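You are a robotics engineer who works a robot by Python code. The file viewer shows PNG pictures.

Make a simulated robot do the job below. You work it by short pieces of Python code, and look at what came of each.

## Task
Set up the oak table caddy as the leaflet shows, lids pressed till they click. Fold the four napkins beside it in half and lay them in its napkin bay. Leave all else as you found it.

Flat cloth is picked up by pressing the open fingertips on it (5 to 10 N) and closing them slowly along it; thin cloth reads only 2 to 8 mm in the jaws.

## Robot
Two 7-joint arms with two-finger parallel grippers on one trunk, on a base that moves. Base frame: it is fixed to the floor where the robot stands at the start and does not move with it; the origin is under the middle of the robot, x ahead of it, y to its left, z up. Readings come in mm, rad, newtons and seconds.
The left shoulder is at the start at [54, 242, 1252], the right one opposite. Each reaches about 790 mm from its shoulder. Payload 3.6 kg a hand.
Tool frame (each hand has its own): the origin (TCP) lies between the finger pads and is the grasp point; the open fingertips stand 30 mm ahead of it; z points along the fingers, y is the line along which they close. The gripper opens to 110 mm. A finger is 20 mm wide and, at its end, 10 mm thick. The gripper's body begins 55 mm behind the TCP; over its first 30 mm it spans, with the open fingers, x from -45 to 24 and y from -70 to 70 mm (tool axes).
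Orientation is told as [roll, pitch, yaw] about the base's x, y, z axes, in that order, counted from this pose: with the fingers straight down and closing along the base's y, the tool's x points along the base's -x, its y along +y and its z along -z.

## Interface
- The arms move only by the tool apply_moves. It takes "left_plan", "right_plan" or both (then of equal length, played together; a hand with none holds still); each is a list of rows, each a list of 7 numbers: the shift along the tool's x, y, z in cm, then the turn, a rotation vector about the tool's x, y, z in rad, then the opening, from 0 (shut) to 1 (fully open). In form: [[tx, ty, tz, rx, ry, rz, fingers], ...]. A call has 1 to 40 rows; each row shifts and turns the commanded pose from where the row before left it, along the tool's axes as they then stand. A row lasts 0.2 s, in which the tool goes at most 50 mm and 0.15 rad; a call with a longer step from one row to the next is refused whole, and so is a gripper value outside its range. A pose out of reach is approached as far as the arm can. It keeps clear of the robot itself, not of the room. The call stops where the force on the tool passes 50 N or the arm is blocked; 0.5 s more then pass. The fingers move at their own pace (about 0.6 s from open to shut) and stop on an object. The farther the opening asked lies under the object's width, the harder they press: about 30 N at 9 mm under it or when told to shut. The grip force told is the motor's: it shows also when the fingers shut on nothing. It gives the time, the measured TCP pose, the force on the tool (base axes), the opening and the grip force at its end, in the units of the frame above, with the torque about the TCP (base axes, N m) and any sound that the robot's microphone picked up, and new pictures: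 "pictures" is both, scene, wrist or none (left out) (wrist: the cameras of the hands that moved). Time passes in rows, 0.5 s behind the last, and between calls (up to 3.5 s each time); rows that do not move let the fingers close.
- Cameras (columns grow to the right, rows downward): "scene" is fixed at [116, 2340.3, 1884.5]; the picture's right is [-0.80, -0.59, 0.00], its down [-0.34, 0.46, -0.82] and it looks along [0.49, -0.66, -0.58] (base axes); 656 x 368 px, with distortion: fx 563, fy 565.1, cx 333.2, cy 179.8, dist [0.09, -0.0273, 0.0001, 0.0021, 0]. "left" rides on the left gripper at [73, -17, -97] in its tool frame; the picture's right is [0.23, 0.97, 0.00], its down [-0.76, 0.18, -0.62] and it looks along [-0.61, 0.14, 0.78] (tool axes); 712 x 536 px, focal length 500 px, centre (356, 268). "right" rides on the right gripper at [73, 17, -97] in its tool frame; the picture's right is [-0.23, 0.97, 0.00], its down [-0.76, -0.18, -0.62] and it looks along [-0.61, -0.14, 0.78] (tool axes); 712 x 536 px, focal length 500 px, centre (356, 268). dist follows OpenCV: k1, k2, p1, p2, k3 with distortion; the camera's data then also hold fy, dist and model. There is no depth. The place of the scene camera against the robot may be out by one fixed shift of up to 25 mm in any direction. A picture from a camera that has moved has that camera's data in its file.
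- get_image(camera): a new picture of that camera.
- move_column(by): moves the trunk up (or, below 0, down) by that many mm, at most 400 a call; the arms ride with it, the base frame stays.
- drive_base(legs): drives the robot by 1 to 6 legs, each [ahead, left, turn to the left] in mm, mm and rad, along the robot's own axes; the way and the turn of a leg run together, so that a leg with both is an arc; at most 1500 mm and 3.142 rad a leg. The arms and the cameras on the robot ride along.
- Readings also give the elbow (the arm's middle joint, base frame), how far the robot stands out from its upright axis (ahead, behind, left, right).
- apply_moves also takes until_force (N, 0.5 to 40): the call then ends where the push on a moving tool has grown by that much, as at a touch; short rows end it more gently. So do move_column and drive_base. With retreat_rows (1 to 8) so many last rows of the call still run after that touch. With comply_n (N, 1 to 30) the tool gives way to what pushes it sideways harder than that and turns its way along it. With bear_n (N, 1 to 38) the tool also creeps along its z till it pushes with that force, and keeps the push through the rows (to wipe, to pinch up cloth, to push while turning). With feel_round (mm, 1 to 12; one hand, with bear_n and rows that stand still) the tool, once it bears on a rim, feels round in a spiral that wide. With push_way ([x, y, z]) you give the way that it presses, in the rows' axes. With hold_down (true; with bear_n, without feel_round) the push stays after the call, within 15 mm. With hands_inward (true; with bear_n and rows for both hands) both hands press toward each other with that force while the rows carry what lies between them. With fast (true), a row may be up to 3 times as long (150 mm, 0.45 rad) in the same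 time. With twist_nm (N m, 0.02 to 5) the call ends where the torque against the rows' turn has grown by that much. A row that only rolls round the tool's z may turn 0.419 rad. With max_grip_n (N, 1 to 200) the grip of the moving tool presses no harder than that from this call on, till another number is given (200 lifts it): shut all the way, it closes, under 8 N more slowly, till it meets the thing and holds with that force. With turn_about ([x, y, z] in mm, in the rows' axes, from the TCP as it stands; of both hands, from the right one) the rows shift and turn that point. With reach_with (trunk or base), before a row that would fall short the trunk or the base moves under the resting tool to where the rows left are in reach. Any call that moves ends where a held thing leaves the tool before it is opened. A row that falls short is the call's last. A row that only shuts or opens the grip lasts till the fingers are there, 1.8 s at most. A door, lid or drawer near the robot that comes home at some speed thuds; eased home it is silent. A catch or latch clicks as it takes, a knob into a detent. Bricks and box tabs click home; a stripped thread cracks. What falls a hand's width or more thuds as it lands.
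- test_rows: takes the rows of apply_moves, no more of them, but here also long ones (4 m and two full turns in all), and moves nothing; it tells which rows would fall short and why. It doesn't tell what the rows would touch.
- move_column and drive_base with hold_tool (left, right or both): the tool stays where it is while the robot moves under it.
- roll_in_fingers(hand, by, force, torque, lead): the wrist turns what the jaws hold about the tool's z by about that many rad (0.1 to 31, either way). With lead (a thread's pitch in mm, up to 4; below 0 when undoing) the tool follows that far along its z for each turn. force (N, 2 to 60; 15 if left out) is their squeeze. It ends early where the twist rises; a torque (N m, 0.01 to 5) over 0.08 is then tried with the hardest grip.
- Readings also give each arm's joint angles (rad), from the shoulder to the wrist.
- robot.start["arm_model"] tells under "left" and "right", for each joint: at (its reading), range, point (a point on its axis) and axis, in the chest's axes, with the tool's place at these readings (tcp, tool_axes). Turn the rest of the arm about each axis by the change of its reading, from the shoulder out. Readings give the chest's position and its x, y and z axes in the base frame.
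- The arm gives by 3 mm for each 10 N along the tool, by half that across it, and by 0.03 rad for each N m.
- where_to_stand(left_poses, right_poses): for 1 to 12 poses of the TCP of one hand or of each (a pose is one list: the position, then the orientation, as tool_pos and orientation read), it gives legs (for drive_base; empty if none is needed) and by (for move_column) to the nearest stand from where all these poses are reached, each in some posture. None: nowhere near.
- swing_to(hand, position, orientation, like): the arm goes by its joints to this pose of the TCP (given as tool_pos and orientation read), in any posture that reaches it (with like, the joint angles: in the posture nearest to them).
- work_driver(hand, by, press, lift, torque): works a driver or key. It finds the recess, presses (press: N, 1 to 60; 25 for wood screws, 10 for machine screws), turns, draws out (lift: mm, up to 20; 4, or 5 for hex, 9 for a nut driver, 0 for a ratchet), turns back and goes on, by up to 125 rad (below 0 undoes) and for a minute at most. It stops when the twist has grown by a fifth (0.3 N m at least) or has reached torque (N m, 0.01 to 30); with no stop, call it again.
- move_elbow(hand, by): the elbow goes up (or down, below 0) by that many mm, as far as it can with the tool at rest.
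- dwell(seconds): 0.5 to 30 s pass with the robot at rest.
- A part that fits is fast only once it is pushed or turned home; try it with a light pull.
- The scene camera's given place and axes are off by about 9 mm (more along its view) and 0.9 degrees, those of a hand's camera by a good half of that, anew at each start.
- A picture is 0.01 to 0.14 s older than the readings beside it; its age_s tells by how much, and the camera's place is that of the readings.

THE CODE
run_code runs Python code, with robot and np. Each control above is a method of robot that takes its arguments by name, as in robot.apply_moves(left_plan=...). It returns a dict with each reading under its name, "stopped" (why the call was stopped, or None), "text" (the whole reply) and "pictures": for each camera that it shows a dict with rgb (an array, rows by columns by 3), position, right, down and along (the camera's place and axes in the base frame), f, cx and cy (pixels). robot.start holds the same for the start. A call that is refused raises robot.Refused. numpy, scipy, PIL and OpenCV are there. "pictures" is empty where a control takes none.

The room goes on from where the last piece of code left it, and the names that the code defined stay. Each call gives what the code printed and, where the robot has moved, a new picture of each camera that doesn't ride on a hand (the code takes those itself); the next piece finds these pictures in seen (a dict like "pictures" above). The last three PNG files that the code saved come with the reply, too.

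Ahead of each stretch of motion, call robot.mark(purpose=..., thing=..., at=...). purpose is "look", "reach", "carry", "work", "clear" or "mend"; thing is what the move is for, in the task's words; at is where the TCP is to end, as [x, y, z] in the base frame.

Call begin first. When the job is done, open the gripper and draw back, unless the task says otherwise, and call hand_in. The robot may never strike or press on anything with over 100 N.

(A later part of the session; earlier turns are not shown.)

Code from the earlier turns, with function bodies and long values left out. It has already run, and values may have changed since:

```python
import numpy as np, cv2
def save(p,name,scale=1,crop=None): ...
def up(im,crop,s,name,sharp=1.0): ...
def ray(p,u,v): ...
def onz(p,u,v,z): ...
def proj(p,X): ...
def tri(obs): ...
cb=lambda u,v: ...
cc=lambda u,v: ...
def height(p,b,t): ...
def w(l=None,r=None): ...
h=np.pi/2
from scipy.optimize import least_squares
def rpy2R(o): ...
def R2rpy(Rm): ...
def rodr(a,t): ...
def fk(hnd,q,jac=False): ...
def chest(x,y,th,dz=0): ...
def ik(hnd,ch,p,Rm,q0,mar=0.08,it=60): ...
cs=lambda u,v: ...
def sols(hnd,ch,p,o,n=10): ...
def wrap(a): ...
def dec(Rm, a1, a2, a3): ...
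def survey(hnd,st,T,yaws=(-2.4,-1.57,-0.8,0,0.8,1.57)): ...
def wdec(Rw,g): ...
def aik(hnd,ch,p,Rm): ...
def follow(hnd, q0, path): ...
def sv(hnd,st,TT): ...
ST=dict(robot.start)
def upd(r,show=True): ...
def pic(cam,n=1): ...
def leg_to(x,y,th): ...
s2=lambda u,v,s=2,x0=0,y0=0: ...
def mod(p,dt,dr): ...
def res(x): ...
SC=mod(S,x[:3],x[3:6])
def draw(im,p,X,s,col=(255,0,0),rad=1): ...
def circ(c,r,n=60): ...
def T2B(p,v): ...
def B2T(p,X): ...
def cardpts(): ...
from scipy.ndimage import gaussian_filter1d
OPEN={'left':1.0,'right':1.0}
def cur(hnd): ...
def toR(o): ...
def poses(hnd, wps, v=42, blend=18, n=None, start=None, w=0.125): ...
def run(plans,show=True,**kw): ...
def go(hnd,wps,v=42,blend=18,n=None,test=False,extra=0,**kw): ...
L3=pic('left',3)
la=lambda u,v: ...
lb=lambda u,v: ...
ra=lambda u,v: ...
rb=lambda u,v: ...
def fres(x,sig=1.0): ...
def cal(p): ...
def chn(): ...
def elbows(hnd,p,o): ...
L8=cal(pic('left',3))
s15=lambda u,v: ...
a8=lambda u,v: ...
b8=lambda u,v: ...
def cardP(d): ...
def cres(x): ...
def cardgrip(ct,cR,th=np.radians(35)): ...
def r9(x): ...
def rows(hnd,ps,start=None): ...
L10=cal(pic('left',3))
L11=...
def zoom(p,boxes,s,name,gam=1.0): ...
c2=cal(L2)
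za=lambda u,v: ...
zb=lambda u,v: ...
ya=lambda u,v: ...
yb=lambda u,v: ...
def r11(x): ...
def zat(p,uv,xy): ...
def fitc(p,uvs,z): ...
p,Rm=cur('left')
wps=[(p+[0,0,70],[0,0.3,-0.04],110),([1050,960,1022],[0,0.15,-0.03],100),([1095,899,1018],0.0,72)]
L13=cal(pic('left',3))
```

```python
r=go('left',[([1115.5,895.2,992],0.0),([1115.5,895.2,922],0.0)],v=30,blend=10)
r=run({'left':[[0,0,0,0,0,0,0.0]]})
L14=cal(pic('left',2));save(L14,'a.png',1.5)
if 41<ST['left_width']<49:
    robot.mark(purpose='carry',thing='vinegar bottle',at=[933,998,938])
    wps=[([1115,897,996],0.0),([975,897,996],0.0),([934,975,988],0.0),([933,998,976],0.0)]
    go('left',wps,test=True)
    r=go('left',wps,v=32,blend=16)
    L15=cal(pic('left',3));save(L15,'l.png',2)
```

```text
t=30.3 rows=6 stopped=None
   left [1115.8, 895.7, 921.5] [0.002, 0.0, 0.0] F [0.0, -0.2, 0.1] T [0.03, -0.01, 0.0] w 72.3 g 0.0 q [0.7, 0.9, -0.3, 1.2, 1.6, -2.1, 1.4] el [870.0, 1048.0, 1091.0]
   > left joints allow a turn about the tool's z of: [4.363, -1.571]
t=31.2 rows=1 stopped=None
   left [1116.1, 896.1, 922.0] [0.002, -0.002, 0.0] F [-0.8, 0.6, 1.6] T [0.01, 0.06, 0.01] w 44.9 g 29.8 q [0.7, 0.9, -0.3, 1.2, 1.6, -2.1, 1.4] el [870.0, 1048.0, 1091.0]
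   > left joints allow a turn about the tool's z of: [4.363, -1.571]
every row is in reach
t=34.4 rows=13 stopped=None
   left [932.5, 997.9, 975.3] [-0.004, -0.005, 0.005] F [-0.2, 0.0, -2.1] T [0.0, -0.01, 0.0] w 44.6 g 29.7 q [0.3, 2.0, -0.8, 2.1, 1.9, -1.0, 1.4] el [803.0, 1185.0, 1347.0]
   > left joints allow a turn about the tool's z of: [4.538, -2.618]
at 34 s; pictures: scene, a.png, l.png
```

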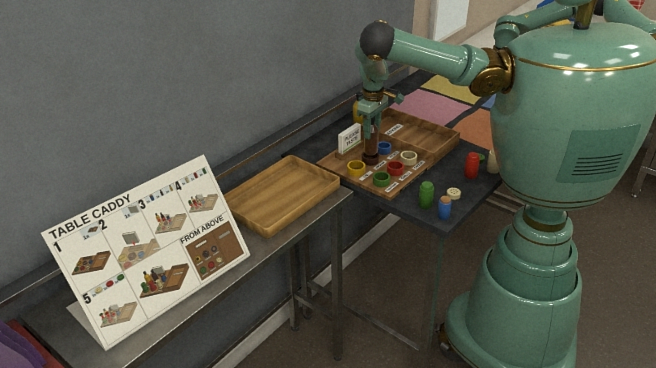

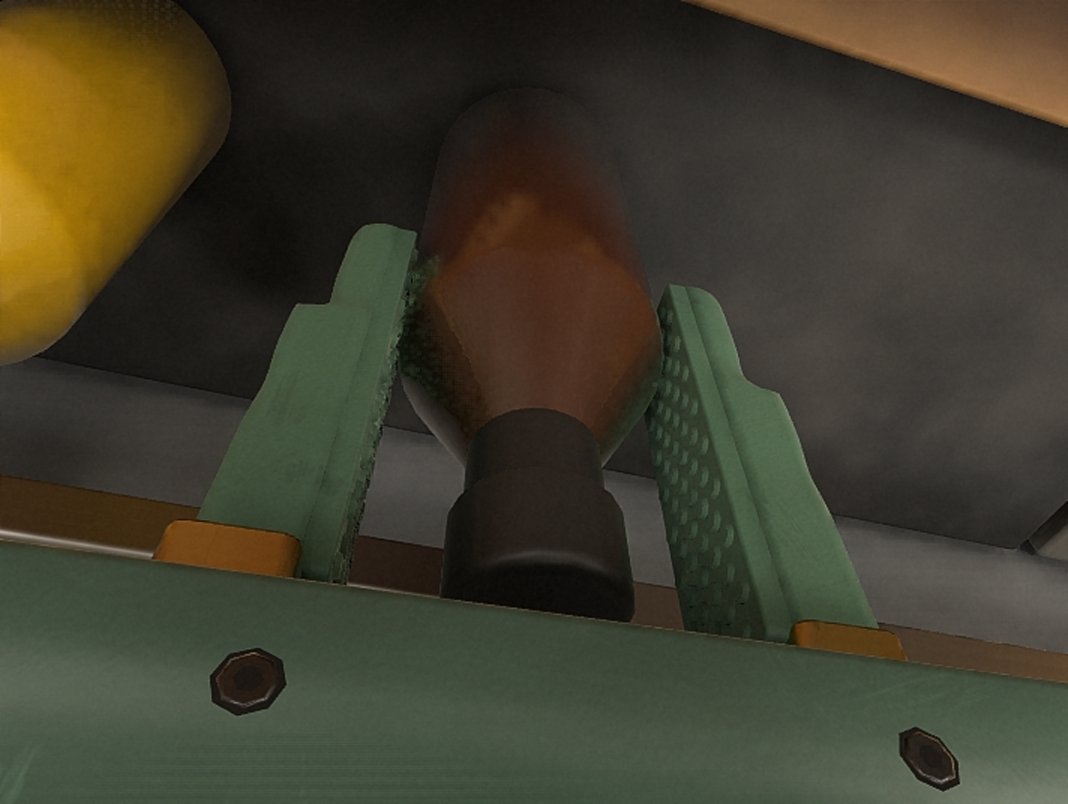

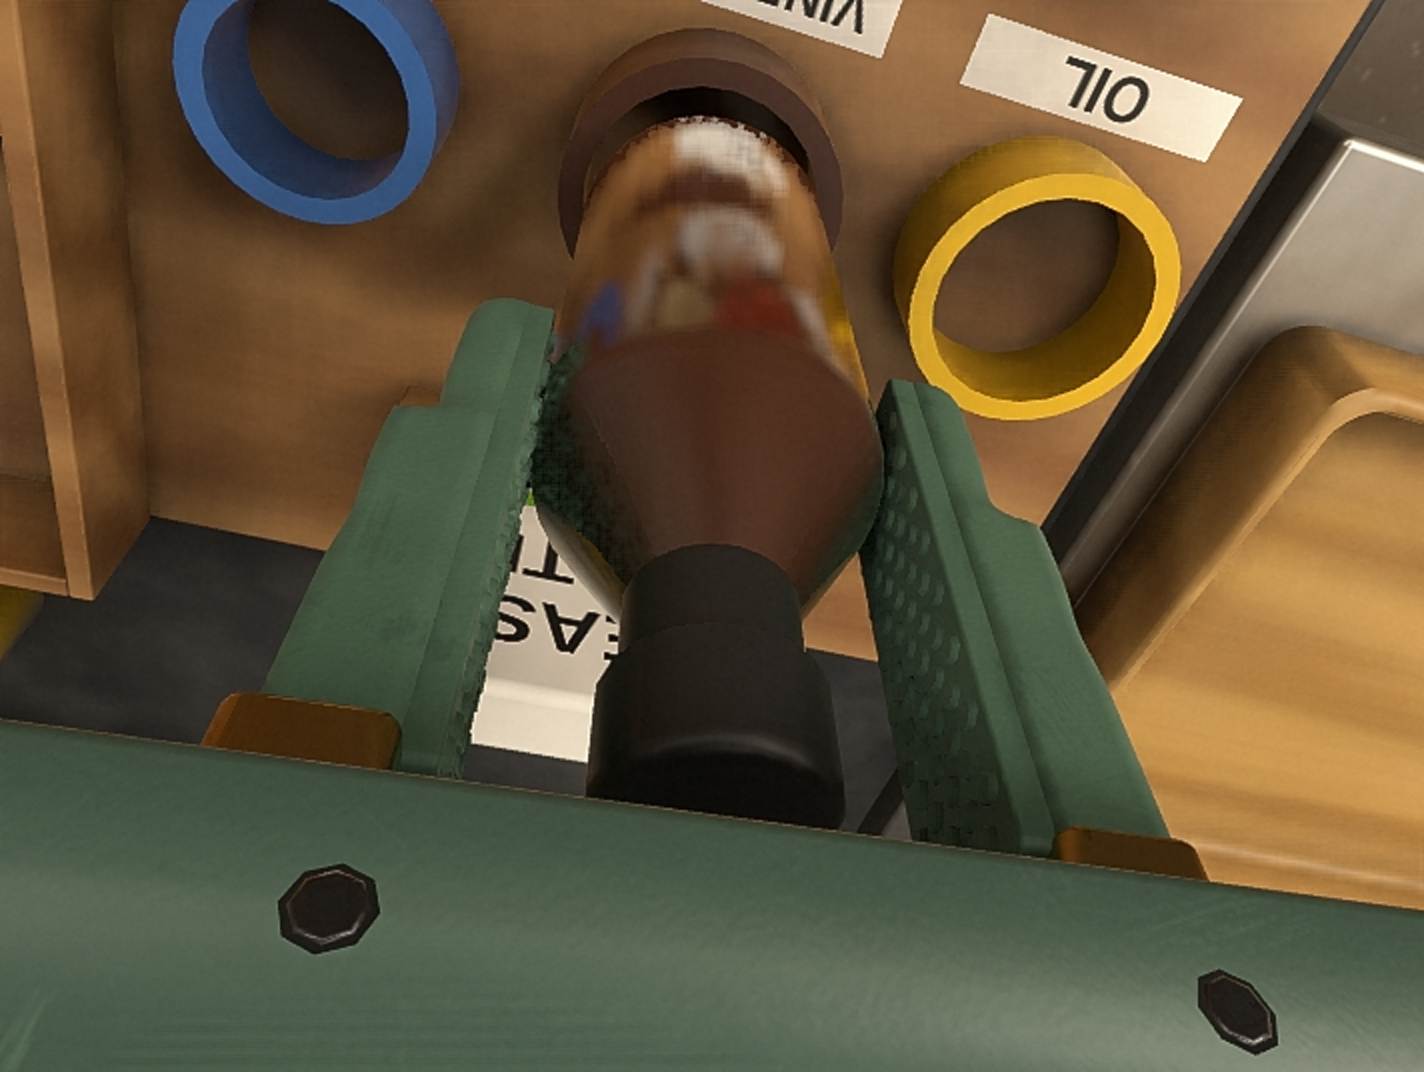

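```python
from scipy.ndimage import map_coordinates
def efit(p,c,r_,z,a0=0,a1=360,srch=2.0,fixr=False,n=60):
    # fit a level circle to colour edges; angles in base frame
    im=cv2.GaussianBlur(p['rgb'].astype(np.float32),(0,0),0.7);c=np.array(c[:2],float)
    for it in range(3):
        t=np.radians(np.linspace(a0,a1,n));ds=np.linspace(-srch,srch,41);X=[]
        for a in t:
            Pp=np.c_[c[0]+(r_+ds)*np.cos(a),c[1]+(r_+ds)*np.sin(a),np.full(len(ds),z)];uv=proj(p,Pp)
            if uv.min()<1 or uv[:,0].max()>710 or uv[:,1].max()>534: continue
            v=np.array([map_coordinates(np.sqrt(im[...,k]+4),[uv[:,1],uv[:,0]],order=1) for k in range(3)])
            g=np.linalg.norm(np.gradient(v,axis=1),axis=0);g=gaussian_filter1d(g,1.5);X.append(Pp[np.argmax(g),:2])
        X=np.array(X);r0=r_
        so=least_squares(lambda x:np.linalg.norm(X-x[:2],axis=1)-(r0 if fixr else x[2]),[*c,r_],loss='cauchy',f_scale=0.2)
        c=so.x[:2];r_=r0 if fixr else so.x[2];srch=max(srch*0.6,0.9)
    return np.r_[c,z],round(float(r_),2),round(float(np.median(np.abs(so.fun))),2)
def ov(p,cs_,name,s=3,crop=None):
    im=cv2.resize(p['rgb'],None,fx=s,fy=s,interpolation=cv2.INTER_CUBIC)
    for c,r_ in cs_: draw(im,p,circ(c,r_,48),s,(0,255,255),1)
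    save(im,name,1,None if crop is None else [int(v*s) for v in crop])
for z in (865,868,871):
    c,r_,_=fitc(L15,[s2(*u) for u in [(908,300),(960,207),(1070,173),(1181,280),(1130,378),(1020,420)]],z)
    c_,r2,_=fitc(c2,[s2(*u) for u in [(669,213),(752,132),(835,213),(752,295)]],z)
    c3_,r3,_=fitc(L15,[s2(*u) for u in [(174,60),(230,178),(335,224),(415,180),(437,100)]],z)
    print(z,'oil',efit(L15,c,r_,z),'pick c2',efit(c2,c_,r2,z),'pick now',efit(L15,c3_,r3,z))
ZR=868
ring=efit(L15,[930,998],29.2,ZR,120,270);ringi=efit(L15,ring[0],24.3,ZR,130,230);print(ring,ringi)
zb_=cur('left')[0][2]-94.5
c,r_,_=fitc(L15,[s2(*u) for u in [(590,190),(620,145),(700,115),(770,135),(810,185)]],zb_);foot=efit(L15,c,r_,zb_,120,260);print(c,r_,foot)
ov(L15,[ring[:2],ringi[:2],foot[:2]],'a.png',5,(260,0,440,150))
```

```text
865 oil (array([ 939.8, 1076.1,  865. ]), 29.98, 0.08) pick c2 (array([930., 918., 865.]), 24.78, 0.09) pick now (array([931.8, 915.5, 865. ]), 25.18, 0.05)
868 oil (array([ 938.6, 1074.8,  868. ]), 29.55, 0.08) pick c2 (array([929. , 918.6, 868. ]), 24.53, 0.08) pick now (array([930.8, 916.4, 868. ]), 24.82, 0.05)
871 oil (array([ 937.5, 1073.4,  871. ]), 29.12, 0.09) pick c2 (array([927.9, 919.1, 871. ]), 24.27, 0.08) pick now (array([929.7, 917.4, 871. ]), 24.45, 0.05)
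(array([926.7, 994.1, 868. ]), 26.54, 0.05) (array([922.2, 992.7, 868. ]), 21.97, 0.16)
[935.1 996.4] 23.458400095843416 (array([933.9, 996.9, 880.8]), 22.13, 0.22)
at 34 s; pictures: a.png
```

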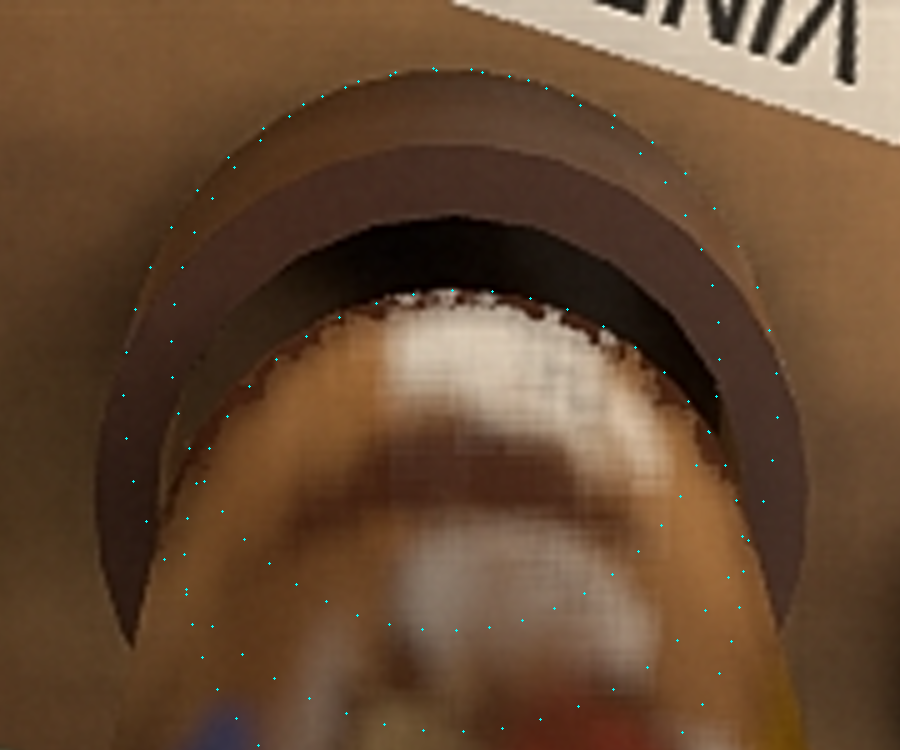

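```python
q5=lambda u,v:s2(u,v,5,260,0)
ZR=869
c,r_,e=fitc(L15,[q5(*u) for u in [(130,640),(96,480),(140,320),(280,190),(450,144),(620,188),(760,320),(807,490),(780,625)]],ZR);print(c,r_,e)
ring=efit(L15,c,r_,ZR,100,290,srch=1);print(ring)
c,r_,e=fitc(L15,[q5(*u) for u in [(160,500),(210,335),(320,245),(450,216),(600,260),(700,360)]],ZR);print(c,r_,e,efit(L15,c,r_,ZR,120,260,srch=1))
print(B2T(L15,foot[0]),efit(L15,foot[0],22.6,zb_,120,260,fixr=True))
```

```text
[934.2 995.9] 29.353961646539325 0.22786709814506168
(array([934.3, 995.9, 869. ]), 29.48, 0.05)
[934.  995.6] 23.959757228736606 0.1241160846373397 (array([934.3, 995.8, 869. ]), 24.25, 0.08)
[[-0.9 -0.6 94.5]] (array([934.5, 997.1, 880.8]), 22.6, 0.29)
at 34 s; pictures: none, as the robot has not moved
```

```python
p,Rm=cur('left')
r=go('left',[(p+[0.1,-1.1,-8],Rm),(p+[0.1,-1.1,-42],Rm)],v=8,blend=3,until_force=5)
print(ST['left_tool_pos'][2]-94.5)
```

```text
t=36.8 rows=8 stopped=stopped in row 8 (left hand): the force on the tool changed by as much as was asked; the commanded pose now lies on the row's line, as far along as the tool got
   left [933.0, 996.2, 938.8] [-0.002, -0.005, 0.005] F [0.4, 0.1, -1.2] T [0.01, -0.03, 0.0] w 44.6 g 29.5 q [0.3, 1.9, -0.8, 2.1, 1.8, -1.0, 1.4] el [818.0, 1184.0, 1318.0]
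   > left joints allow a turn about the tool's z of: [4.363, -2.618]
   > stopped in row 8 (left hand): the force on the tool changed by as much as was asked; the commanded pose now lies on the row's line, as far along as the tool got
844.3
at 37 s; pictures: scene
```

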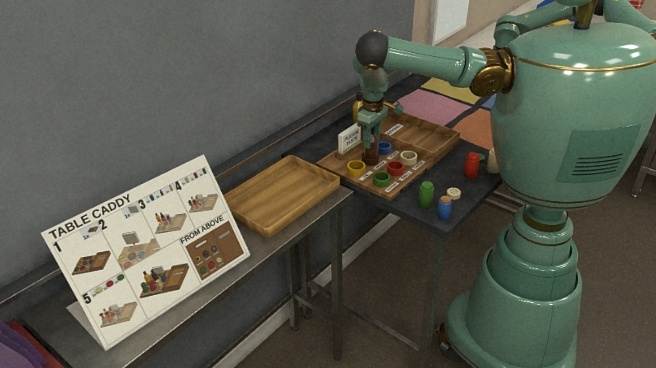

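```python
p,Rm=cur('left')
OPEN['left']=70/110
wps=[(p+[0,0,90],0.0,70),([1050,850,1028],0.0),([1113,797.6,1015],0.0),([1113,797.6,922],0.0)]
go('left',wps,test=True)
OPEN['left']=0
robot.mark(purpose='clear',thing='vinegar bottle',at=(p+[0,0,90]).round().tolist())
r=run({'left':[[0,0,0,0,0,0,70/110]]},show=False)
robot.mark(purpose='reach',thing='oil bottle',at=[1113,798,922])
r=go('left',wps[:3],v=40,blend=16)
L16=cal(pic('left',3));save(L16,'l.png',2)
```

```text
every row is in reach
t=40.4 rows=12 stopped=None
   left [1112.3, 797.3, 1014.2] [0.004, -0.001, -0.005] F [-0.4, 0.1, -0.2] T [-0.01, -0.05, 0.0] w 69.6 g 0.1 q [-1.0, 2.4, 0.5, 1.1, 2.6, -1.3, 1.2] el [904.0, 969.0, 1311.0]
   > left joints allow a turn about the tool's z of: [4.189, -1.92]
at 40 s; pictures: scene, l.png
```

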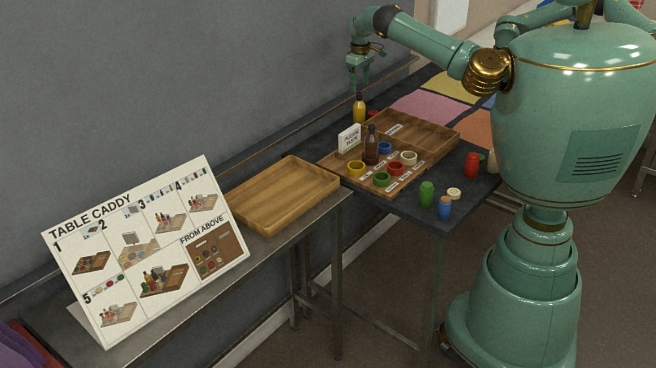

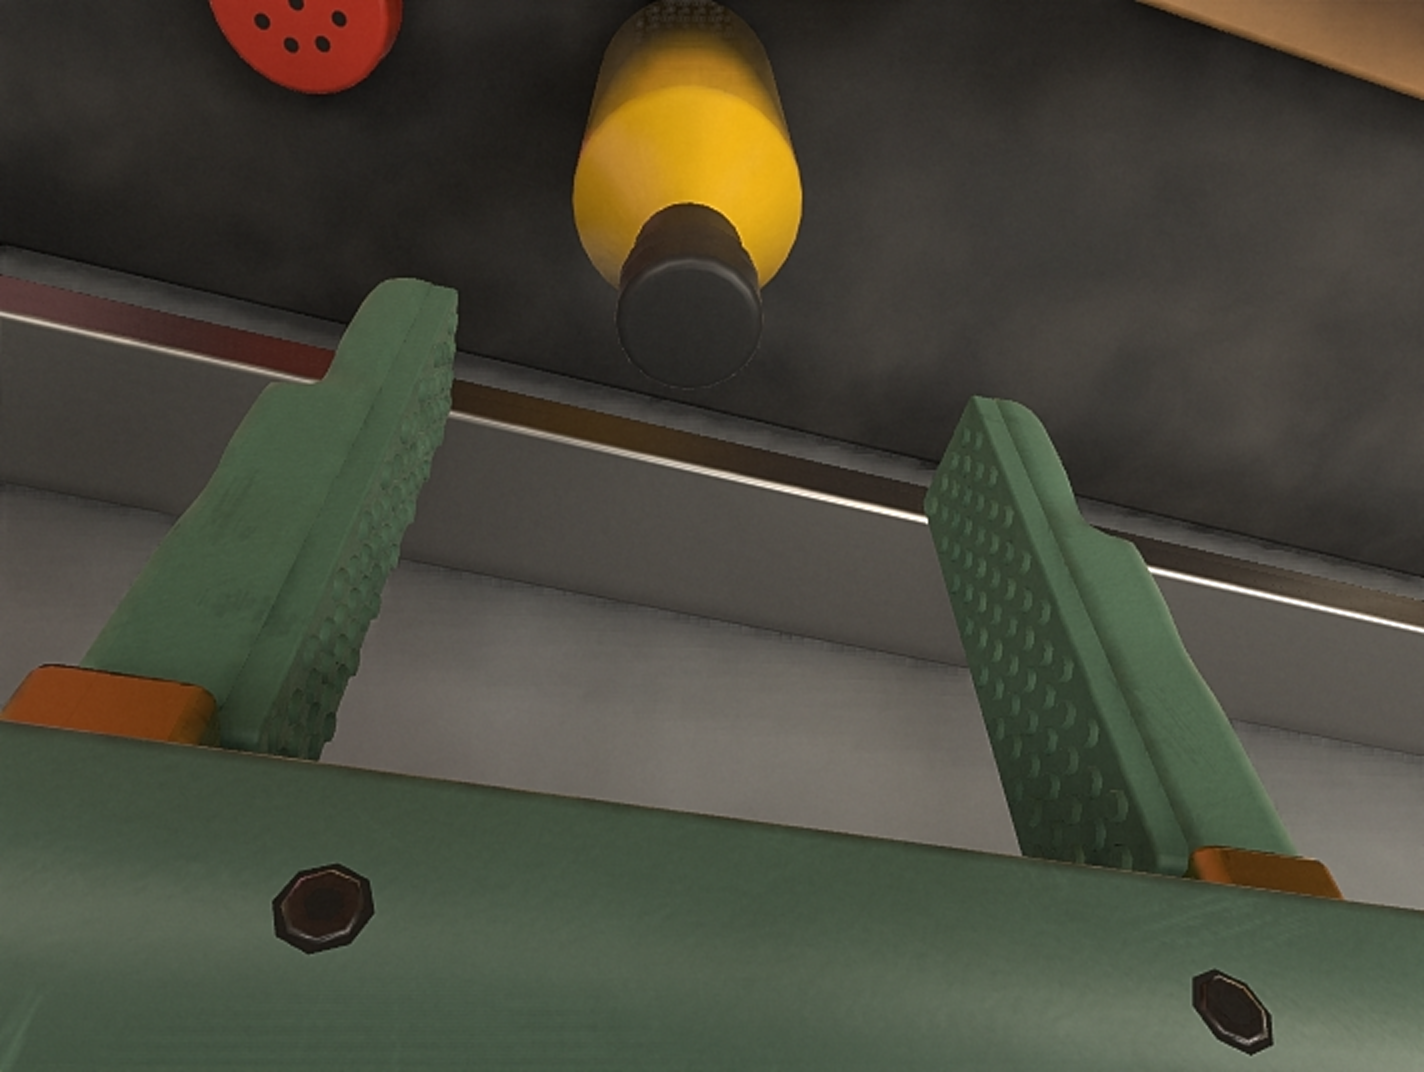

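```python
c,r_,e=fitc(L16,[s2(*u) for u in [(573,195),(600,120),(690,85),(770,120),(802,195),(785,255),(590,255)]],912);print(c,r_,e,onz(L16,*s2(689,322),962.5))
oil=efit(L16,c,r_,912,80,300,srch=1);print(oil)
print('redlid',[onz(L16,*s2(297,3),z) for z in (844,848)],tri([(L16,*s2(297,3)),(c2,*s2(557,742))]))
go('left',[([c[0],c[1],922],0.0)],v=30,test=True)
def branch(hnd,p,o):
    q0=np.array(ST[hnd+'_joint angles']);Q,M,El,D=aik(hnd,chn(),p,toR(o));k=(np.sign(Q[:,5])==np.sign(q0[5]))&((Q[:,1]>h)==(q0[1]>h))
    print(p,'D',round(D),[(q.round(2).tolist(),round(m,2)) for q,m in sorted(zip(Q[k],M[k]),key=lambda t:-t[1])[:2]])
for z in (1014,970,940,922): branch('left',[c[0],c[1],z],0.)
```

```text
[1111.5  793. ] 23.089027551852034 0.24759240772277735 [1111.9  794.   962.5]
(array([1111.9,  793.1,  912. ]), 23.26, 0.09)
redlid [array([1108.5,  695.9,  844. ]), array([1107.5,  697.1,  848. ])] (array([1111.3,  697.4,  840.9]), [3.1, 3.1])
left hand would fall short: row 6 (row 6: joint 1, 5 at its end (1 is at the shoulder); short by 8.0 mm and 0.0 rad; another posture of the arm reaches the last pose; with reach_with the robot looks for a place from which the rows are in reach)
[np.float64(1111.469186836276), np.float64(792.9739610151532), 1014] D 543 [([-1.01, 2.38, 0.48, 1.09, 2.65, -1.32, 1.13], np.float64(0.15)), ([-0.98, 2.42, 0.38, 1.09, 2.73, -1.28, 1.08], np.float64(0.13))]
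[np.float64(1111.469186836276), np.float64(792.9739610151532), 970] D 547 [([-1.08, 2.46, 0.33, 1.06, 2.77, -1.16, 1.0], np.float64(0.08)), ([-1.1, 2.42, 0.42, 1.06, 2.69, -1.19, 1.05], np.float64(0.06))]
[np.float64(1111.469186836276), np.float64(792.9739610151532), 940] D 552 [([-1.15, 2.5, 0.28, 1.02, 2.85, -1.08, 0.92], np.float64(0.01))]
[np.float64(1111.469186836276), np.float64(792.9739610151532), 922] D 556 []
at 40 s; pictures: scene
```

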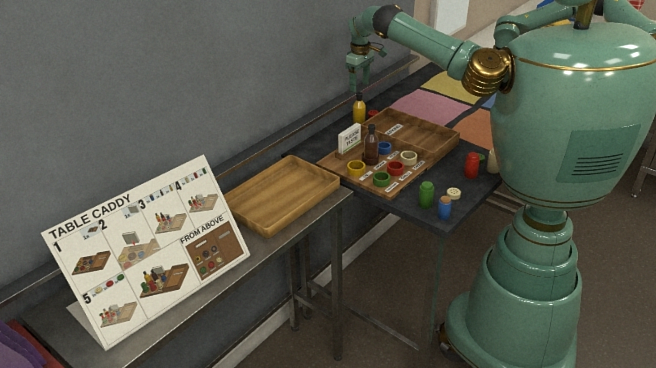

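```python
oc=oil[0][:2]
for pt in (-0.08,-0.14):
    Rg=rpy2R([0,pt,0]);gp=np.r_[oc,902]-20*Rg[:,2];print(pt,gp)
    branch('left',gp,Rg)
    go('left',[(gp+[0,0,55],Rg),(gp,Rg),(gp+[0,0,75],Rg),([1000,850,1000],Rg)],v=30,blend=1,test=True)
```

```text
-0.08 [1110.3  793.1  921.9]
[1110.3  793.1  921.9] D 541 [([-1.13, 2.53, 0.2, 1.11, 2.78, -0.88, 0.92], np.float64(0.02)), ([-1.15, 2.49, 0.28, 1.11, 2.68, -0.92, 0.98], np.float64(0.0))]
every row is in reach
-0.14 [1109.2  793.1  921.8]
[1109.2  793.1  921.8] D 530 [([-1.1, 2.53, 0.2, 1.19, 2.63, -0.79, 1.0], np.float64(0.04)), ([-1.12, 2.48, 0.28, 1.19, 2.53, -0.83, 1.07], np.float64(0.04))]
every row is in reach
at 40 s; pictures: scene
```

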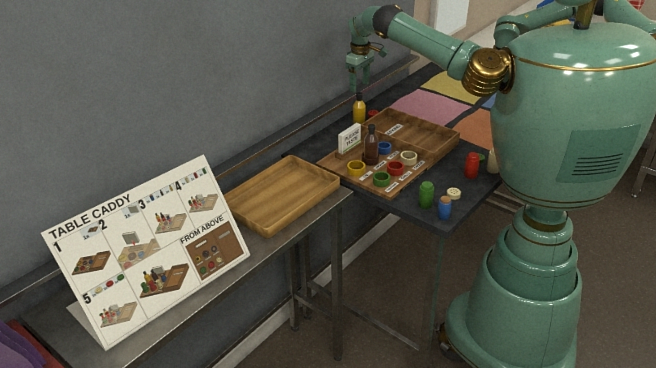

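```python
r=go('left',[(gp+[0,0,60],Rg),(gp,Rg)],v=25,blend=10)
assert np.linalg.norm(cur('left')[0]-gp)<3
r=run({'left':[[0,0,0,0,0,0,0.0]]})
L17=cal(pic('left',2));save(L17,'a.png',1.5)
if 41<ST['left_width']<49:
    FOOT=B2T(L17,[oc[0],oc[1],827])[0];print(FOOT)
    robot.mark(purpose='carry',thing='oil bottle',at=[936,1075,938])
    wps=[(gp+[-5,5,85],Rg),([1065,900,1050],Rg),([1000,1055,1050],Rg),([938,1076,1040],Rg),([936,1075,976],Rg)]
    go('left',wps,test=True)
    r=go('left',wps,v=34,blend=16)
    L18=cal(pic('left',3));save(L18,'l.png',2)
```

```text
t=42.0 rows=6 stopped=None
   left [1109.2, 793.2, 921.8] [-0.002, -0.141, 0.003] F [0.3, 0.3, -0.1] T [-0.04, 0.03, 0.0] w 69.6 g 0.0 q [-1.2, 2.4, 0.5, 1.2, 2.3, -0.9, 1.2] el [910.0, 956.0, 1278.0]
   > left joints allow a turn about the tool's z of: [4.189, -1.92]
t=43.1 rows=1 stopped=None
   left [1109.5, 793.0, 922.2] [-0.002, -0.14, 0.003] F [-0.1, 0.6, -0.2] T [-0.02, 0.08, -0.01] w 44.6 g 29.6 q [-1.2, 2.4, 0.5, 1.2, 2.3, -0.9, 1.2] el [910.0, 955.0, 1278.0]
   > left joints allow a turn about the tool's z of: [4.189, -1.92]
[10.9  0.3 94.6]
every row is in reach
t=47.0 rows=17 stopped=None
   left [935.4, 1074.4, 976.2] [0.003, -0.143, 0.004] F [0.0, 0.2, -2.2] T [-0.02, 0.0, 0.0] w 44.6 g 30.2 q [0.6, 2.2, -1.2, 2.2, 1.7, -0.8, 1.2] el [756.0, 1209.0, 1371.0]
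   > left joints allow a turn about the tool's z of: [4.189, -2.967]
at 47 s; pictures: scene, a.png, l.png
```

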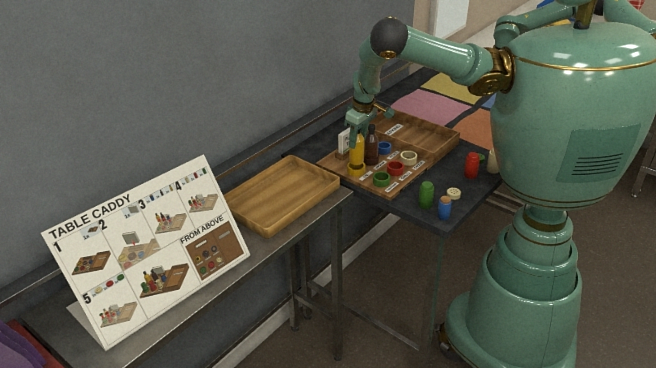

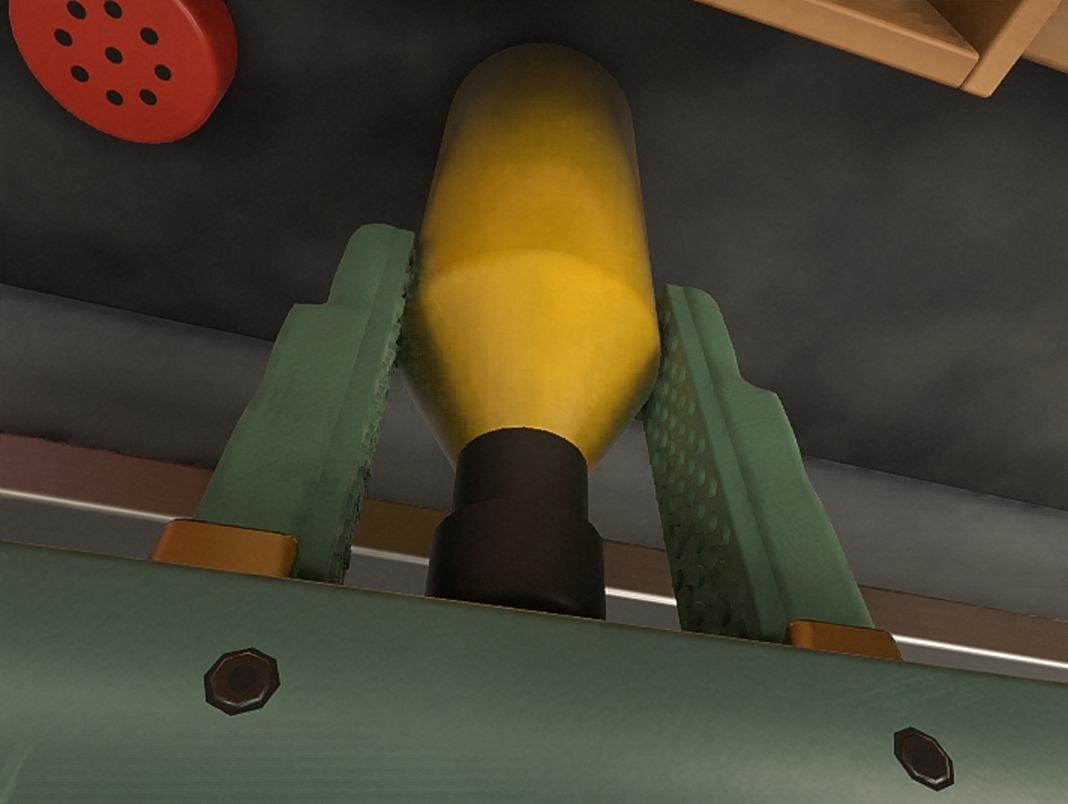

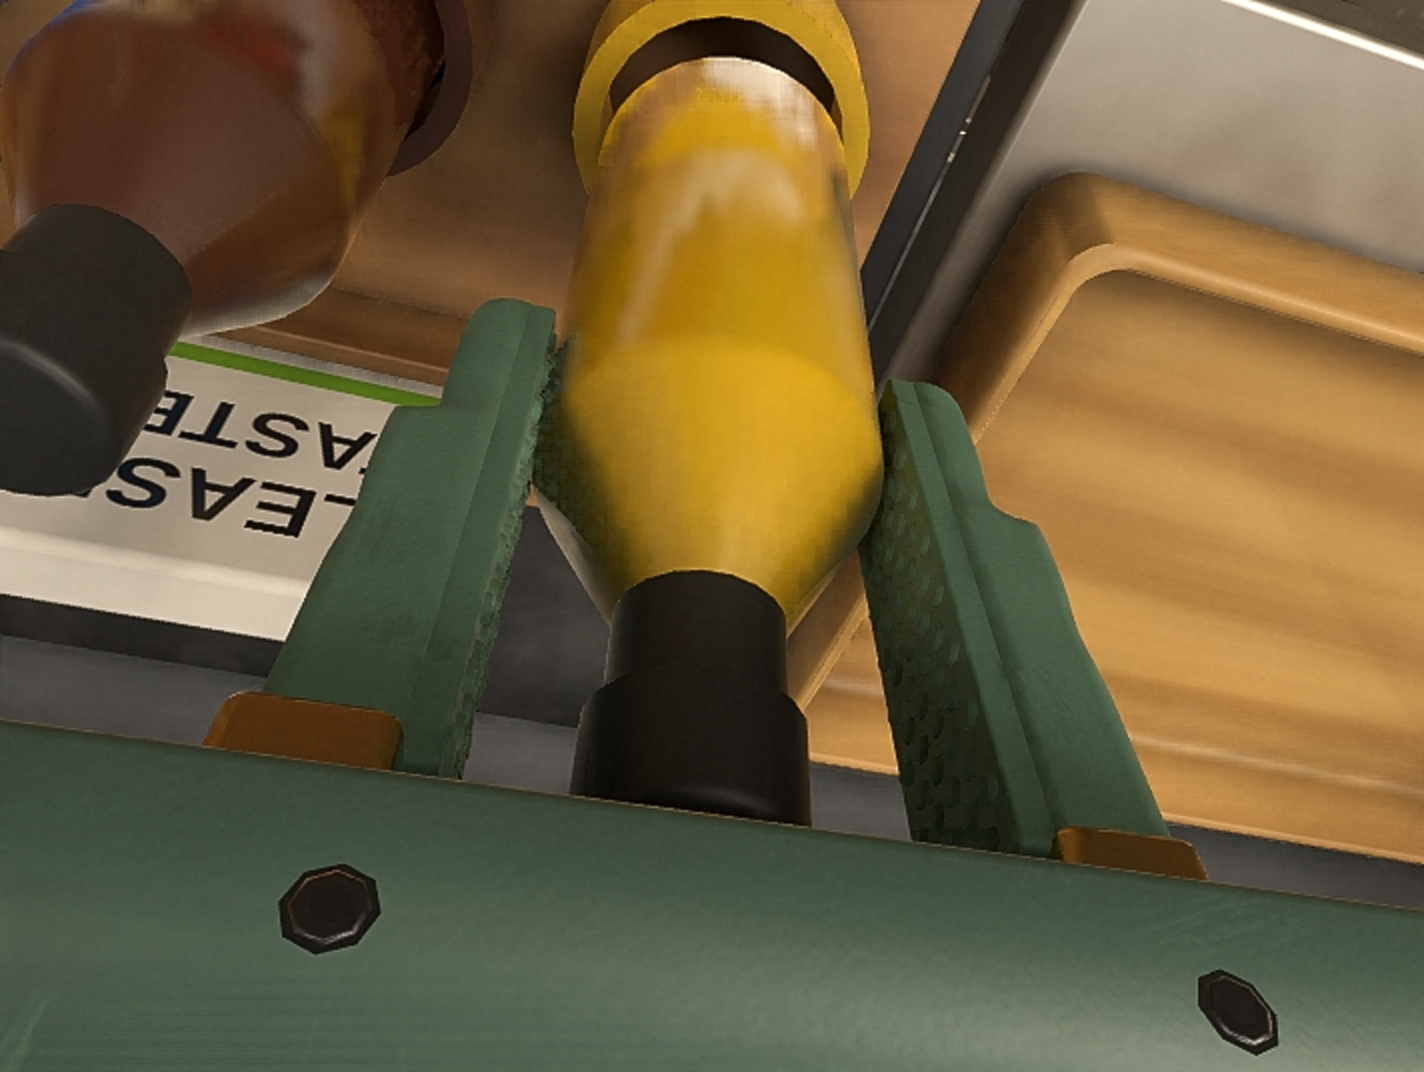

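```python
c,r_,e=fitc(L18,[s2(*u) for u in [(610,90),(650,42),(725,17),(795,42),(832,95)]],ZR);ringi=efit(L18,c,r_,ZR,130,255,srch=1);print(c,r_,ringi)
c,r_,e=fitc(L18,[s2(*u) for u in [(586,188),(572,130),(590,62),(870,125),(858,185),(858,60)]],ZR);print(c,r_,e)
F=T2B(L18,FOOT)[0];print(F)
c,r_,e=fitc(L18,[s2(*u) for u in [(603,140),(650,80),(725,56),(795,80),(840,135)]],F[2]);foot=efit(L18,c,r_,F[2],130,255,srch=1);print(c,r_,foot,efit(L18,foot[0],22.6,F[2],130,255,srch=1,fixr=True))
ov(L18,[ringi[:2],foot[:2]],'a.png',5,(260,0,460,120))
```

```text
[ 937.6 1074.1] 23.485034953266844 (array([ 938.3, 1074.2,  869. ]), 24.17, 0.05)
[ 937.4 1074.2] 29.544654797263497 0.4728175411355622
[ 938.1 1075.   881. ]
[ 940.3 1075.2] 23.998075691429612 (array([ 940., 1075.,  881.]), 23.82, 0.04) (array([ 938.6, 1074.7,  881. ]), 22.6, 0.14)
at 47 s; pictures: a.png
```

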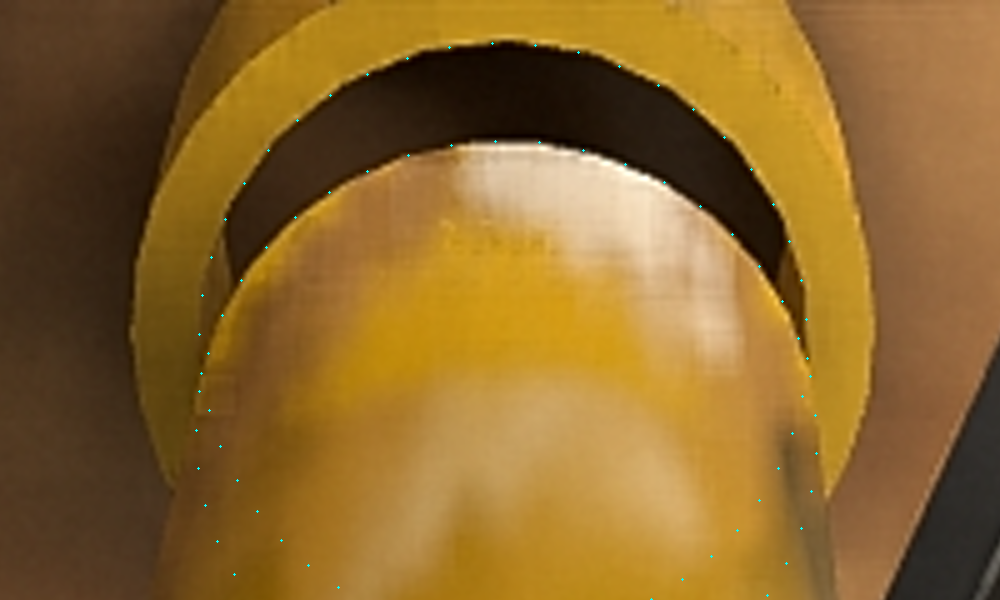

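```python
p,Rm=cur('left')
r=go('left',[(p+[-0.2,-0.6,-8],Rm),(p+[-0.2,-0.6,-42],Rm)],v=8,blend=3,until_force=5)
print('foot z',(cur('left')[0]+cur('left')[1]@FOOT))
T2={'picks':[606,1097,885],'rp':[930,917,900],'green':[675,1080,895],'rg':[836,1080,915],'red':[633,858,895],'rr':[832,1000,915],'cream':[585,788,895],'rc':[828,921,915],'clid':[629,986,862],'lc':[828,921,945],'glid':[648,757,862],'lg':[836,1080,945],'rlid':[1109,698,862],'lr':[832,1000,945]}
def best(hnd,ch,p,yaws=(-1.57,-0.8,0,0.8,1.57)):
    out={}
    sg=np.sign(ST[hnd+'_joint angles'][5])
    for br in (0,1):
        b=-1
        for yaw in yaws:
            Q,M,El,D=aik(hnd,ch,p,rpy2R([0,0,yaw]))
            if len(Q):
                k=(np.sign(Q[:,5])==sg)&((Q[:,1]>h)==br)
                if k.any(): b=max(b,M[k].max())
        out[br]=round(float(b),2)
    return out[0],out[1],round(D)
for st in [(385,850,0,-20),(385,850,0.3,-20),(350,880,-0.3,-20),(330,800,-0.3,-20)]:
    print(st)
    for k,p in T2.items(): print('  ',k.ljust(6),'L',best('left',chest(*st),p,(0,)),'R',best('right',chest(*st),p,(0,)))
```

```text
t=49.5 rows=8 stopped=stopped in row 8 (left hand): the force on the tool changed by as much as was asked; the commanded pose now lies on the row's line, as far along as the tool got
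   left [935.6, 1074.0, 939.2] [0.003, -0.143, 0.002] F [0.2, 0.0, -1.8] T [-0.05, 0.04, 0.0] w 44.6 g 29.7 q [0.5, 2.1, -1.2, 2.1, 1.6, -0.7, 1.3] el [776.0, 1208.0, 1347.0]
   > left joints allow a turn about the tool's z of: [4.189, -1.571]
   > stopped in row 8 (left hand): the force on the tool changed by as much as was asked; the commanded pose now lies on the row's line, as far along as the tool got
foot z [ 938.3 1074.6  844. ]
(385, 850, 0, -20)
   picks  L (-1.0, -1.0, 229) R (-1.0, -1.0, 540)
   rp     L (0.61, -1.0, 540) R (0.08, -1.0, 597)
   green  L (0.13, 0.05, 278) R (-1.0, -1.0, 548)
   rg     L (0.7, -1.0, 417) R (-1.0, -1.0, 629)
   red    L (0.36, -1.0, 337) R (0.41, -1.0, 349)
   rr     L (0.73, -1.0, 423) R (0.06, -1.0, 569)
   cream  L (0.27, -1.0, 367) R (0.12, -1.0, 274)
   rc     L (0.81, -1.0, 443) R (0.36, -1.0, 515)
   clid   L (0.15, -1.0, 282) R (0.17, -1.0, 460)
   lc     L (0.79, -1.0, 435) R (0.37, -1.0, 508)
   glid   L (0.34, -1.0, 433) R (0.27, -1.0, 313)
   lg     L (0.67, 0.04, 408) R (-1.0, -1.0, 624)
   rlid   L (-1.0, -1.0, 797) R (-1.0, -1.0, 699)
   lr     L (0.69, -1.0, 415) R (0.07, -1.0, 563)
(385, 850, 0.3, -20)
   picks  L (0.17, -1.0, 287) R (0.09, -1.0, 498)
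   rp     L (-1.0, -1.0, 609) R (0.67, -1.0, 527)
   green  L (0.39, -1.0, 343) R (0.21, -1.0, 497)
   rg     L (0.77, -1.0, 488) R (0.21, -1.0, 567)
   red    L (0.41, -1.0, 387) R (0.2, -1.0, 295)
   rr     L (0.59, -1.0, 493) R (0.52, -1.0, 504)
   cream  L (0.2, -1.0, 406) R (-1.0, -1.0, 226)
   rc     L (0.39, -1.0, 511) R (0.69, -1.0, 447)
   clid   L (0.36, -1.0, 338) R (0.39, -1.0, 413)
   lc     L (0.4, -1.0, 504) R (0.71, -1.0, 440)
   glid   L (0.1, -1.0, 477) R (0.06, -1.0, 258)
   lg     L (0.78, -1.0, 481) R (0.23, -1.0, 561)
   rlid   L (-1.0, -1.0, 863) R (-1.0, -1.0, 630)
   lr     L (0.61, -1.0, 486) R (0.53, -1.0, 497)
(350, 880, -0.3, -20)
   picks  L (-1.0, -1.0, 206) R (-1.0, -1.0, 562)
   rp     L (0.96, -1.0, 510) R (-1.0, -1.0, 679)
   green  L (0.03, 0.03, 250) R (-1.0, -1.0, 583)
   rg     L (0.56, 0.22, 385) R (-1.0, -1.0, 687)
   red    L (0.3, -1.0, 321) R (0.39, -1.0, 405)
   rr     L (0.59, 0.06, 392) R (-1.0, -1.0, 634)
   cream  L (0.23, -1.0, 358) R (0.34, -1.0, 332)
   rc     L (0.69, -1.0, 415) R (-1.0, -1.0, 589)
   clid   L (0.07, -1.0, 262) R (0.03, -1.0, 496)
   lc     L (0.66, -1.0, 407) R (-1.0, -1.0, 583)
   glid   L (0.47, -1.0, 421) R (0.52, -1.0, 386)
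   lg     L (0.52, 0.29, 376) R (-1.0, -1.0, 682)
   rlid   L (-1.0, -1.0, 771) R (-1.0, -1.0, 802)
   lr     L (0.55, 0.11, 383) R (-1.0, -1.0, 629)
(330, 800, -0.3, -20)
   picks  L (-1.0, -1.0, 234) R (-1.0, -1.0, 639)
   rp     L (1.07, -1.0, 507) R (-1.0, -1.0, 733)
   green  L (0.12, 0.12, 274) R (-1.0, -1.0, 658)
   rg     L (0.67, 0.32, 409) R (-1.0, -1.0, 755)
   red    L (0.14, -1.0, 280) R (0.17, -1.0, 468)
   rr     L (0.63, 0.19, 400) R (-1.0, -1.0, 699)
   cream  L (0.19, -1.0, 301) R (0.36, -1.0, 390)
   rc     L (0.66, 0.05, 407) R (-1.0, -1.0, 648)
   clid   L (0.04, -1.0, 253) R (-1.0, -1.0, 567)
   lc     L (0.62, 0.1, 398) R (-1.0, -1.0, 643)
   glid   L (0.49, -1.0, 370) R (0.43, -1.0, 434)
   lg     L (0.63, 0.41, 400) R (-1.0, -1.0, 751)
   rlid   L (-1.0, -1.0, 750) R (-1.0, -1.0, 831)
   lr     L (0.59, 0.26, 391) R (-1.0, -1.0, 694)
at 49 s; pictures: scene
```

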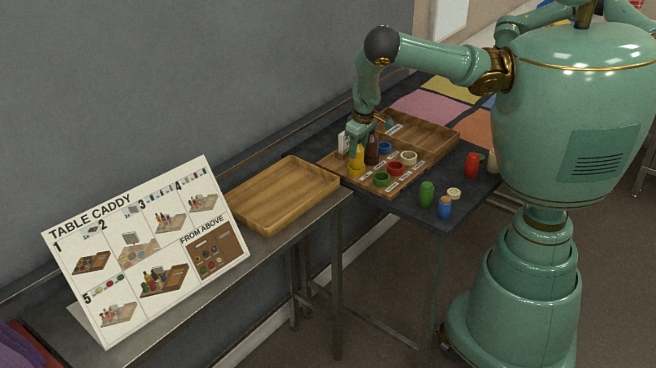

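```python
def chest(x,y,th,dz=0):
    pit=0.0945-0.0007*dz;Rz=rodr([0,0,1],th);return np.array([x,y,1254+dz])+Rz@np.array([35-0.24*dz,0,0]),Rz@rodr([0,1,0],pit)
def marg(hnd,ch,p,yaw):
    Q,M,El,D=aik(hnd,ch,p,rpy2R([0,0,yaw]))
    if not len(Q): return -1
    k=(np.sign(Q[:,5])==(-1 if hnd=='left' else 1))&(Q[:,1]<h)&(El[:,2]>1060)
    return min(M[k].max(),(600-D)/100) if k.any() else -1
JOBS={'picks':[([606,1097,893],-0.3),([606,1097,980],-0.3),([930,917,910],-0.85),([930,917,990],-0.85)],
'green':[([675,1080,900],0),([675,1080,980],0),([836,1080,915],0),([836,1080,1000],0)],
'red':[([633,858,900],0),([633,858,980],0),([832,1000,915],0),([832,1000,1000],0)],
'cream':[([585,788,900],0),([585,788,980],0),([828,921,915],0),([828,921,1000],0)],
'clid':[([629,986,860],0),([629,986,980],0),([828,921,945],0)],
'glid':[([648,757,860],0),([648,757,980],0),([836,1080,945],0)]}
res_=[]
for X in (320,380):
  for Y in (760,820,880):
    for th in (-0.2,0,0.15,0.3,0.45):
      for dz in (-20,50):
        ch=chest(X,Y,th,dz);m={k:[min(marg(hd,ch,p,yw) for p,yw in v) for hd in('left','right')] for k,v in JOBS.items()}
        res_.append((min(max(v) for v in m.values()),(X,Y,th,dz),{k:np.round(v,2).tolist() for k,v in m.items()}))
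for x_ in sorted(res_,key=lambda t:-t[0])[:10]: print(round(x_[0],2),x_[1],x_[2])
print()
for x_ in sorted([t for t in res_ if t[1][3]==-20],key=lambda t:-t[0])[:4]: print(round(x_[0],2),x_[1],x_[2])
```

```text
0.12 (380, 760, 0.15, 50) {'picks': [0.12, -1.0], 'green': [0.32, -1.0], 'red': [0.28, -1.0], 'cream': [0.31, 0.17], 'clid': [0.13, 0.0], 'glid': [0.49, -1.0]}
0.08 (380, 760, 0.3, -20) {'picks': [0.08, -1.0], 'green': [0.31, -1.0], 'red': [0.27, 0.17], 'cream': [0.28, 0.07], 'clid': [0.11, 0.18], 'glid': [0.32, -1.0]}
0.06 (380, 820, 0.45, 50) {'picks': [-1.0, 0.13], 'green': [0.4, 0.1], 'red': [0.35, 0.19], 'cream': [0.17, -1.0], 'clid': [0.2, 0.41], 'glid': [0.06, -1.0]}
0.05 (320, 760, -0.2, 50) {'picks': [0.07, -1.0], 'green': [0.26, -1.0], 'red': [0.18, -1.0], 'cream': [0.21, -1.0], 'clid': [0.05, -1.0], 'glid': [0.45, -1.0]}
0.05 (320, 880, 0.15, -20) {'picks': [-1.0, 0.05], 'green': [0.38, -1.0], 'red': [0.41, 0.25], 'cream': [0.17, -1.0], 'clid': [0.32, 0.41], 'glid': [0.09, -1.0]}
0.04 (320, 760, 0, -20) {'picks': [0.04, -1.0], 'green': [0.26, -1.0], 'red': [0.21, -1.0], 'cream': [0.23, -1.0], 'clid': [0.06, -1.0], 'glid': [0.49, -1.0]}
0.04 (380, 880, 0.15, 50) {'picks': [-1.0, 0.04], 'green': [0.3, -1.0], 'red': [0.43, 0.23], 'cream': [0.2, -1.0], 'clid': [0.26, 0.34], 'glid': [0.11, -1.0]}
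0.04 (320, 820, 0.3, -20) {'picks': [-1.0, 0.04], 'green': [0.52, -1.0], 'red': [0.45, 0.29], 'cream': [0.23, -1.0], 'clid': [0.33, 0.4], 'glid': [0.12, -1.0]}
0.02 (380, 880, 0.15, -20) {'picks': [-1.0, 0.02], 'green': [0.15, 0.08], 'red': [0.38, 0.1], 'cream': [0.12, -1.0], 'clid': [0.12, 0.35], 'glid': [0.08, -1.0]}
0.02 (380, 760, 0, 50) {'picks': [0.02, -1.0], 'green': [0.2, -1.0], 'red': [0.17, -1.0], 'cream': [0.21, -1.0], 'clid': [0.02, -1.0], 'glid': [0.45, -1.0]}

0.08 (380, 760, 0.3, -20) {'picks': [0.08, -1.0], 'green': [0.31, -1.0], 'red': [0.27, 0.17], 'cream': [0.28, 0.07], 'clid': [0.11, 0.18], 'glid': [0.32, -1.0]}
0.05 (320, 880, 0.15, -20) {'picks': [-1.0, 0.05], 'green': [0.38, -1.0], 'red': [0.41, 0.25], 'cream': [0.17, -1.0], 'clid': [0.32, 0.41], 'glid': [0.09, -1.0]}
0.04 (320, 760, 0, -20) {'picks': [0.04, -1.0], 'green': [0.26, -1.0], 'red': [0.21, -1.0], 'cream': [0.23, -1.0], 'clid': [0.06, -1.0], 'glid': [0.49, -1.0]}
0.04 (320, 820, 0.3, -20) {'picks': [-1.0, 0.04], 'green': [0.52, -1.0], 'red': [0.45, 0.29], 'cream': [0.23, -1.0], 'clid': [0.33, 0.4], 'glid': [0.12, -1.0]}
at 49 s; pictures: none, as the robot has not moved
```

```python
JOBS={'picks':[([606,1097,893],-0.3),([606,1097,940],-0.3),([930,917,910],-0.85),([930,917,990],-0.85)],
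'green':[([675,1080,900],0),([675,1080,955],0),([836,1080,915],0)],
'red':[([633,858,900],0),([633,858,960],0),([832,1000,915],0)],
'cream':[([585,788,900],0),([585,788,960],0),([828,921,915],0)],
'clid':[([629,986,860],0),([629,986,910],0),([828,921,945],0)],
'glid':[([648,757,860],0),([648,757,920],0)]}
res_=[]
for X in (260,300,340):
  for Y in (780,830,880):
    for th in (-0.45,-0.3,-0.15,0):
      for dz in (20,80):
        ch=chest(X,Y,th,dz);m={k:min(marg('left',ch,p,yw) for p,yw in v) for k,v in JOBS.items()}
        res_.append((min(m.values()),(X,Y,th,dz),{k:round(float(v),2) for k,v in m.items()},round(np.hypot(585-X,788-Y))))
for x_ in sorted(res_,key=lambda t:-t[0])[:10]: print(round(x_[0],2),*x_[1:])
w(l=[[606,1097,893,0,0,-.3],[606,1097,940,0,0,-.3],[930,917,910,0,0,-.85],[675,1080,955,0,0,0],[633,858,900,0,0,0],[585,788,900,0,0,0],[585,788,960,0,0,0],[629,986,860,0,0,0],[648,757,860,0,0,0],[836,1080,945,0,0,0]])
```

```text
0.19 (300, 780, -0.3, 80) {'picks': 0.19, 'green': 0.37, 'red': 0.32, 'cream': 0.35, 'clid': 0.31, 'glid': 0.67} 285
0.19 (340, 780, -0.15, 80) {'picks': 0.19, 'green': 0.34, 'red': 0.32, 'cream': 0.37, 'clid': 0.3, 'glid': 0.68} 245
0.17 (300, 780, -0.45, 80) {'picks': 0.17, 'green': 0.29, 'red': 0.2, 'cream': 0.24, 'clid': 0.23, 'glid': 0.54} 285
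0.17 (260, 780, -0.3, 20) {'picks': 0.17, 'green': 0.35, 'red': 0.27, 'cream': 0.28, 'clid': 0.23, 'glid': 0.61} 325
0.14 (260, 780, -0.45, 80) {'picks': 0.14, 'green': 0.41, 'red': 0.31, 'cream': 0.32, 'clid': 0.33, 'glid': 0.65} 325
0.13 (340, 780, -0.3, 80) {'picks': 0.13, 'green': 0.25, 'red': 0.21, 'cream': 0.27, 'clid': 0.21, 'glid': 0.57} 245
0.13 (300, 780, -0.15, 20) {'picks': 0.13, 'green': 0.31, 'red': 0.28, 'cream': 0.31, 'clid': 0.22, 'glid': 0.63} 285
0.12 (340, 830, -0.15, 80) {'picks': 0.12, 'green': 0.31, 'red': 0.43, 'cream': 0.42, 'clid': 0.33, 'glid': 0.52} 249
0.11 (300, 830, -0.45, 80) {'picks': 0.11, 'green': 0.25, 'red': 0.3, 'cream': 0.32, 'clid': 0.24, 'glid': 0.68} 288
0.11 (260, 780, -0.45, 20) {'picks': 0.11, 'green': 0.26, 'red': 0.14, 'cream': 0.16, 'clid': 0.14, 'glid': 0.46} 325
legs: [[0.0, -75.0, 0.0]]
by: 100.0
at 49 s; pictures: scene
```

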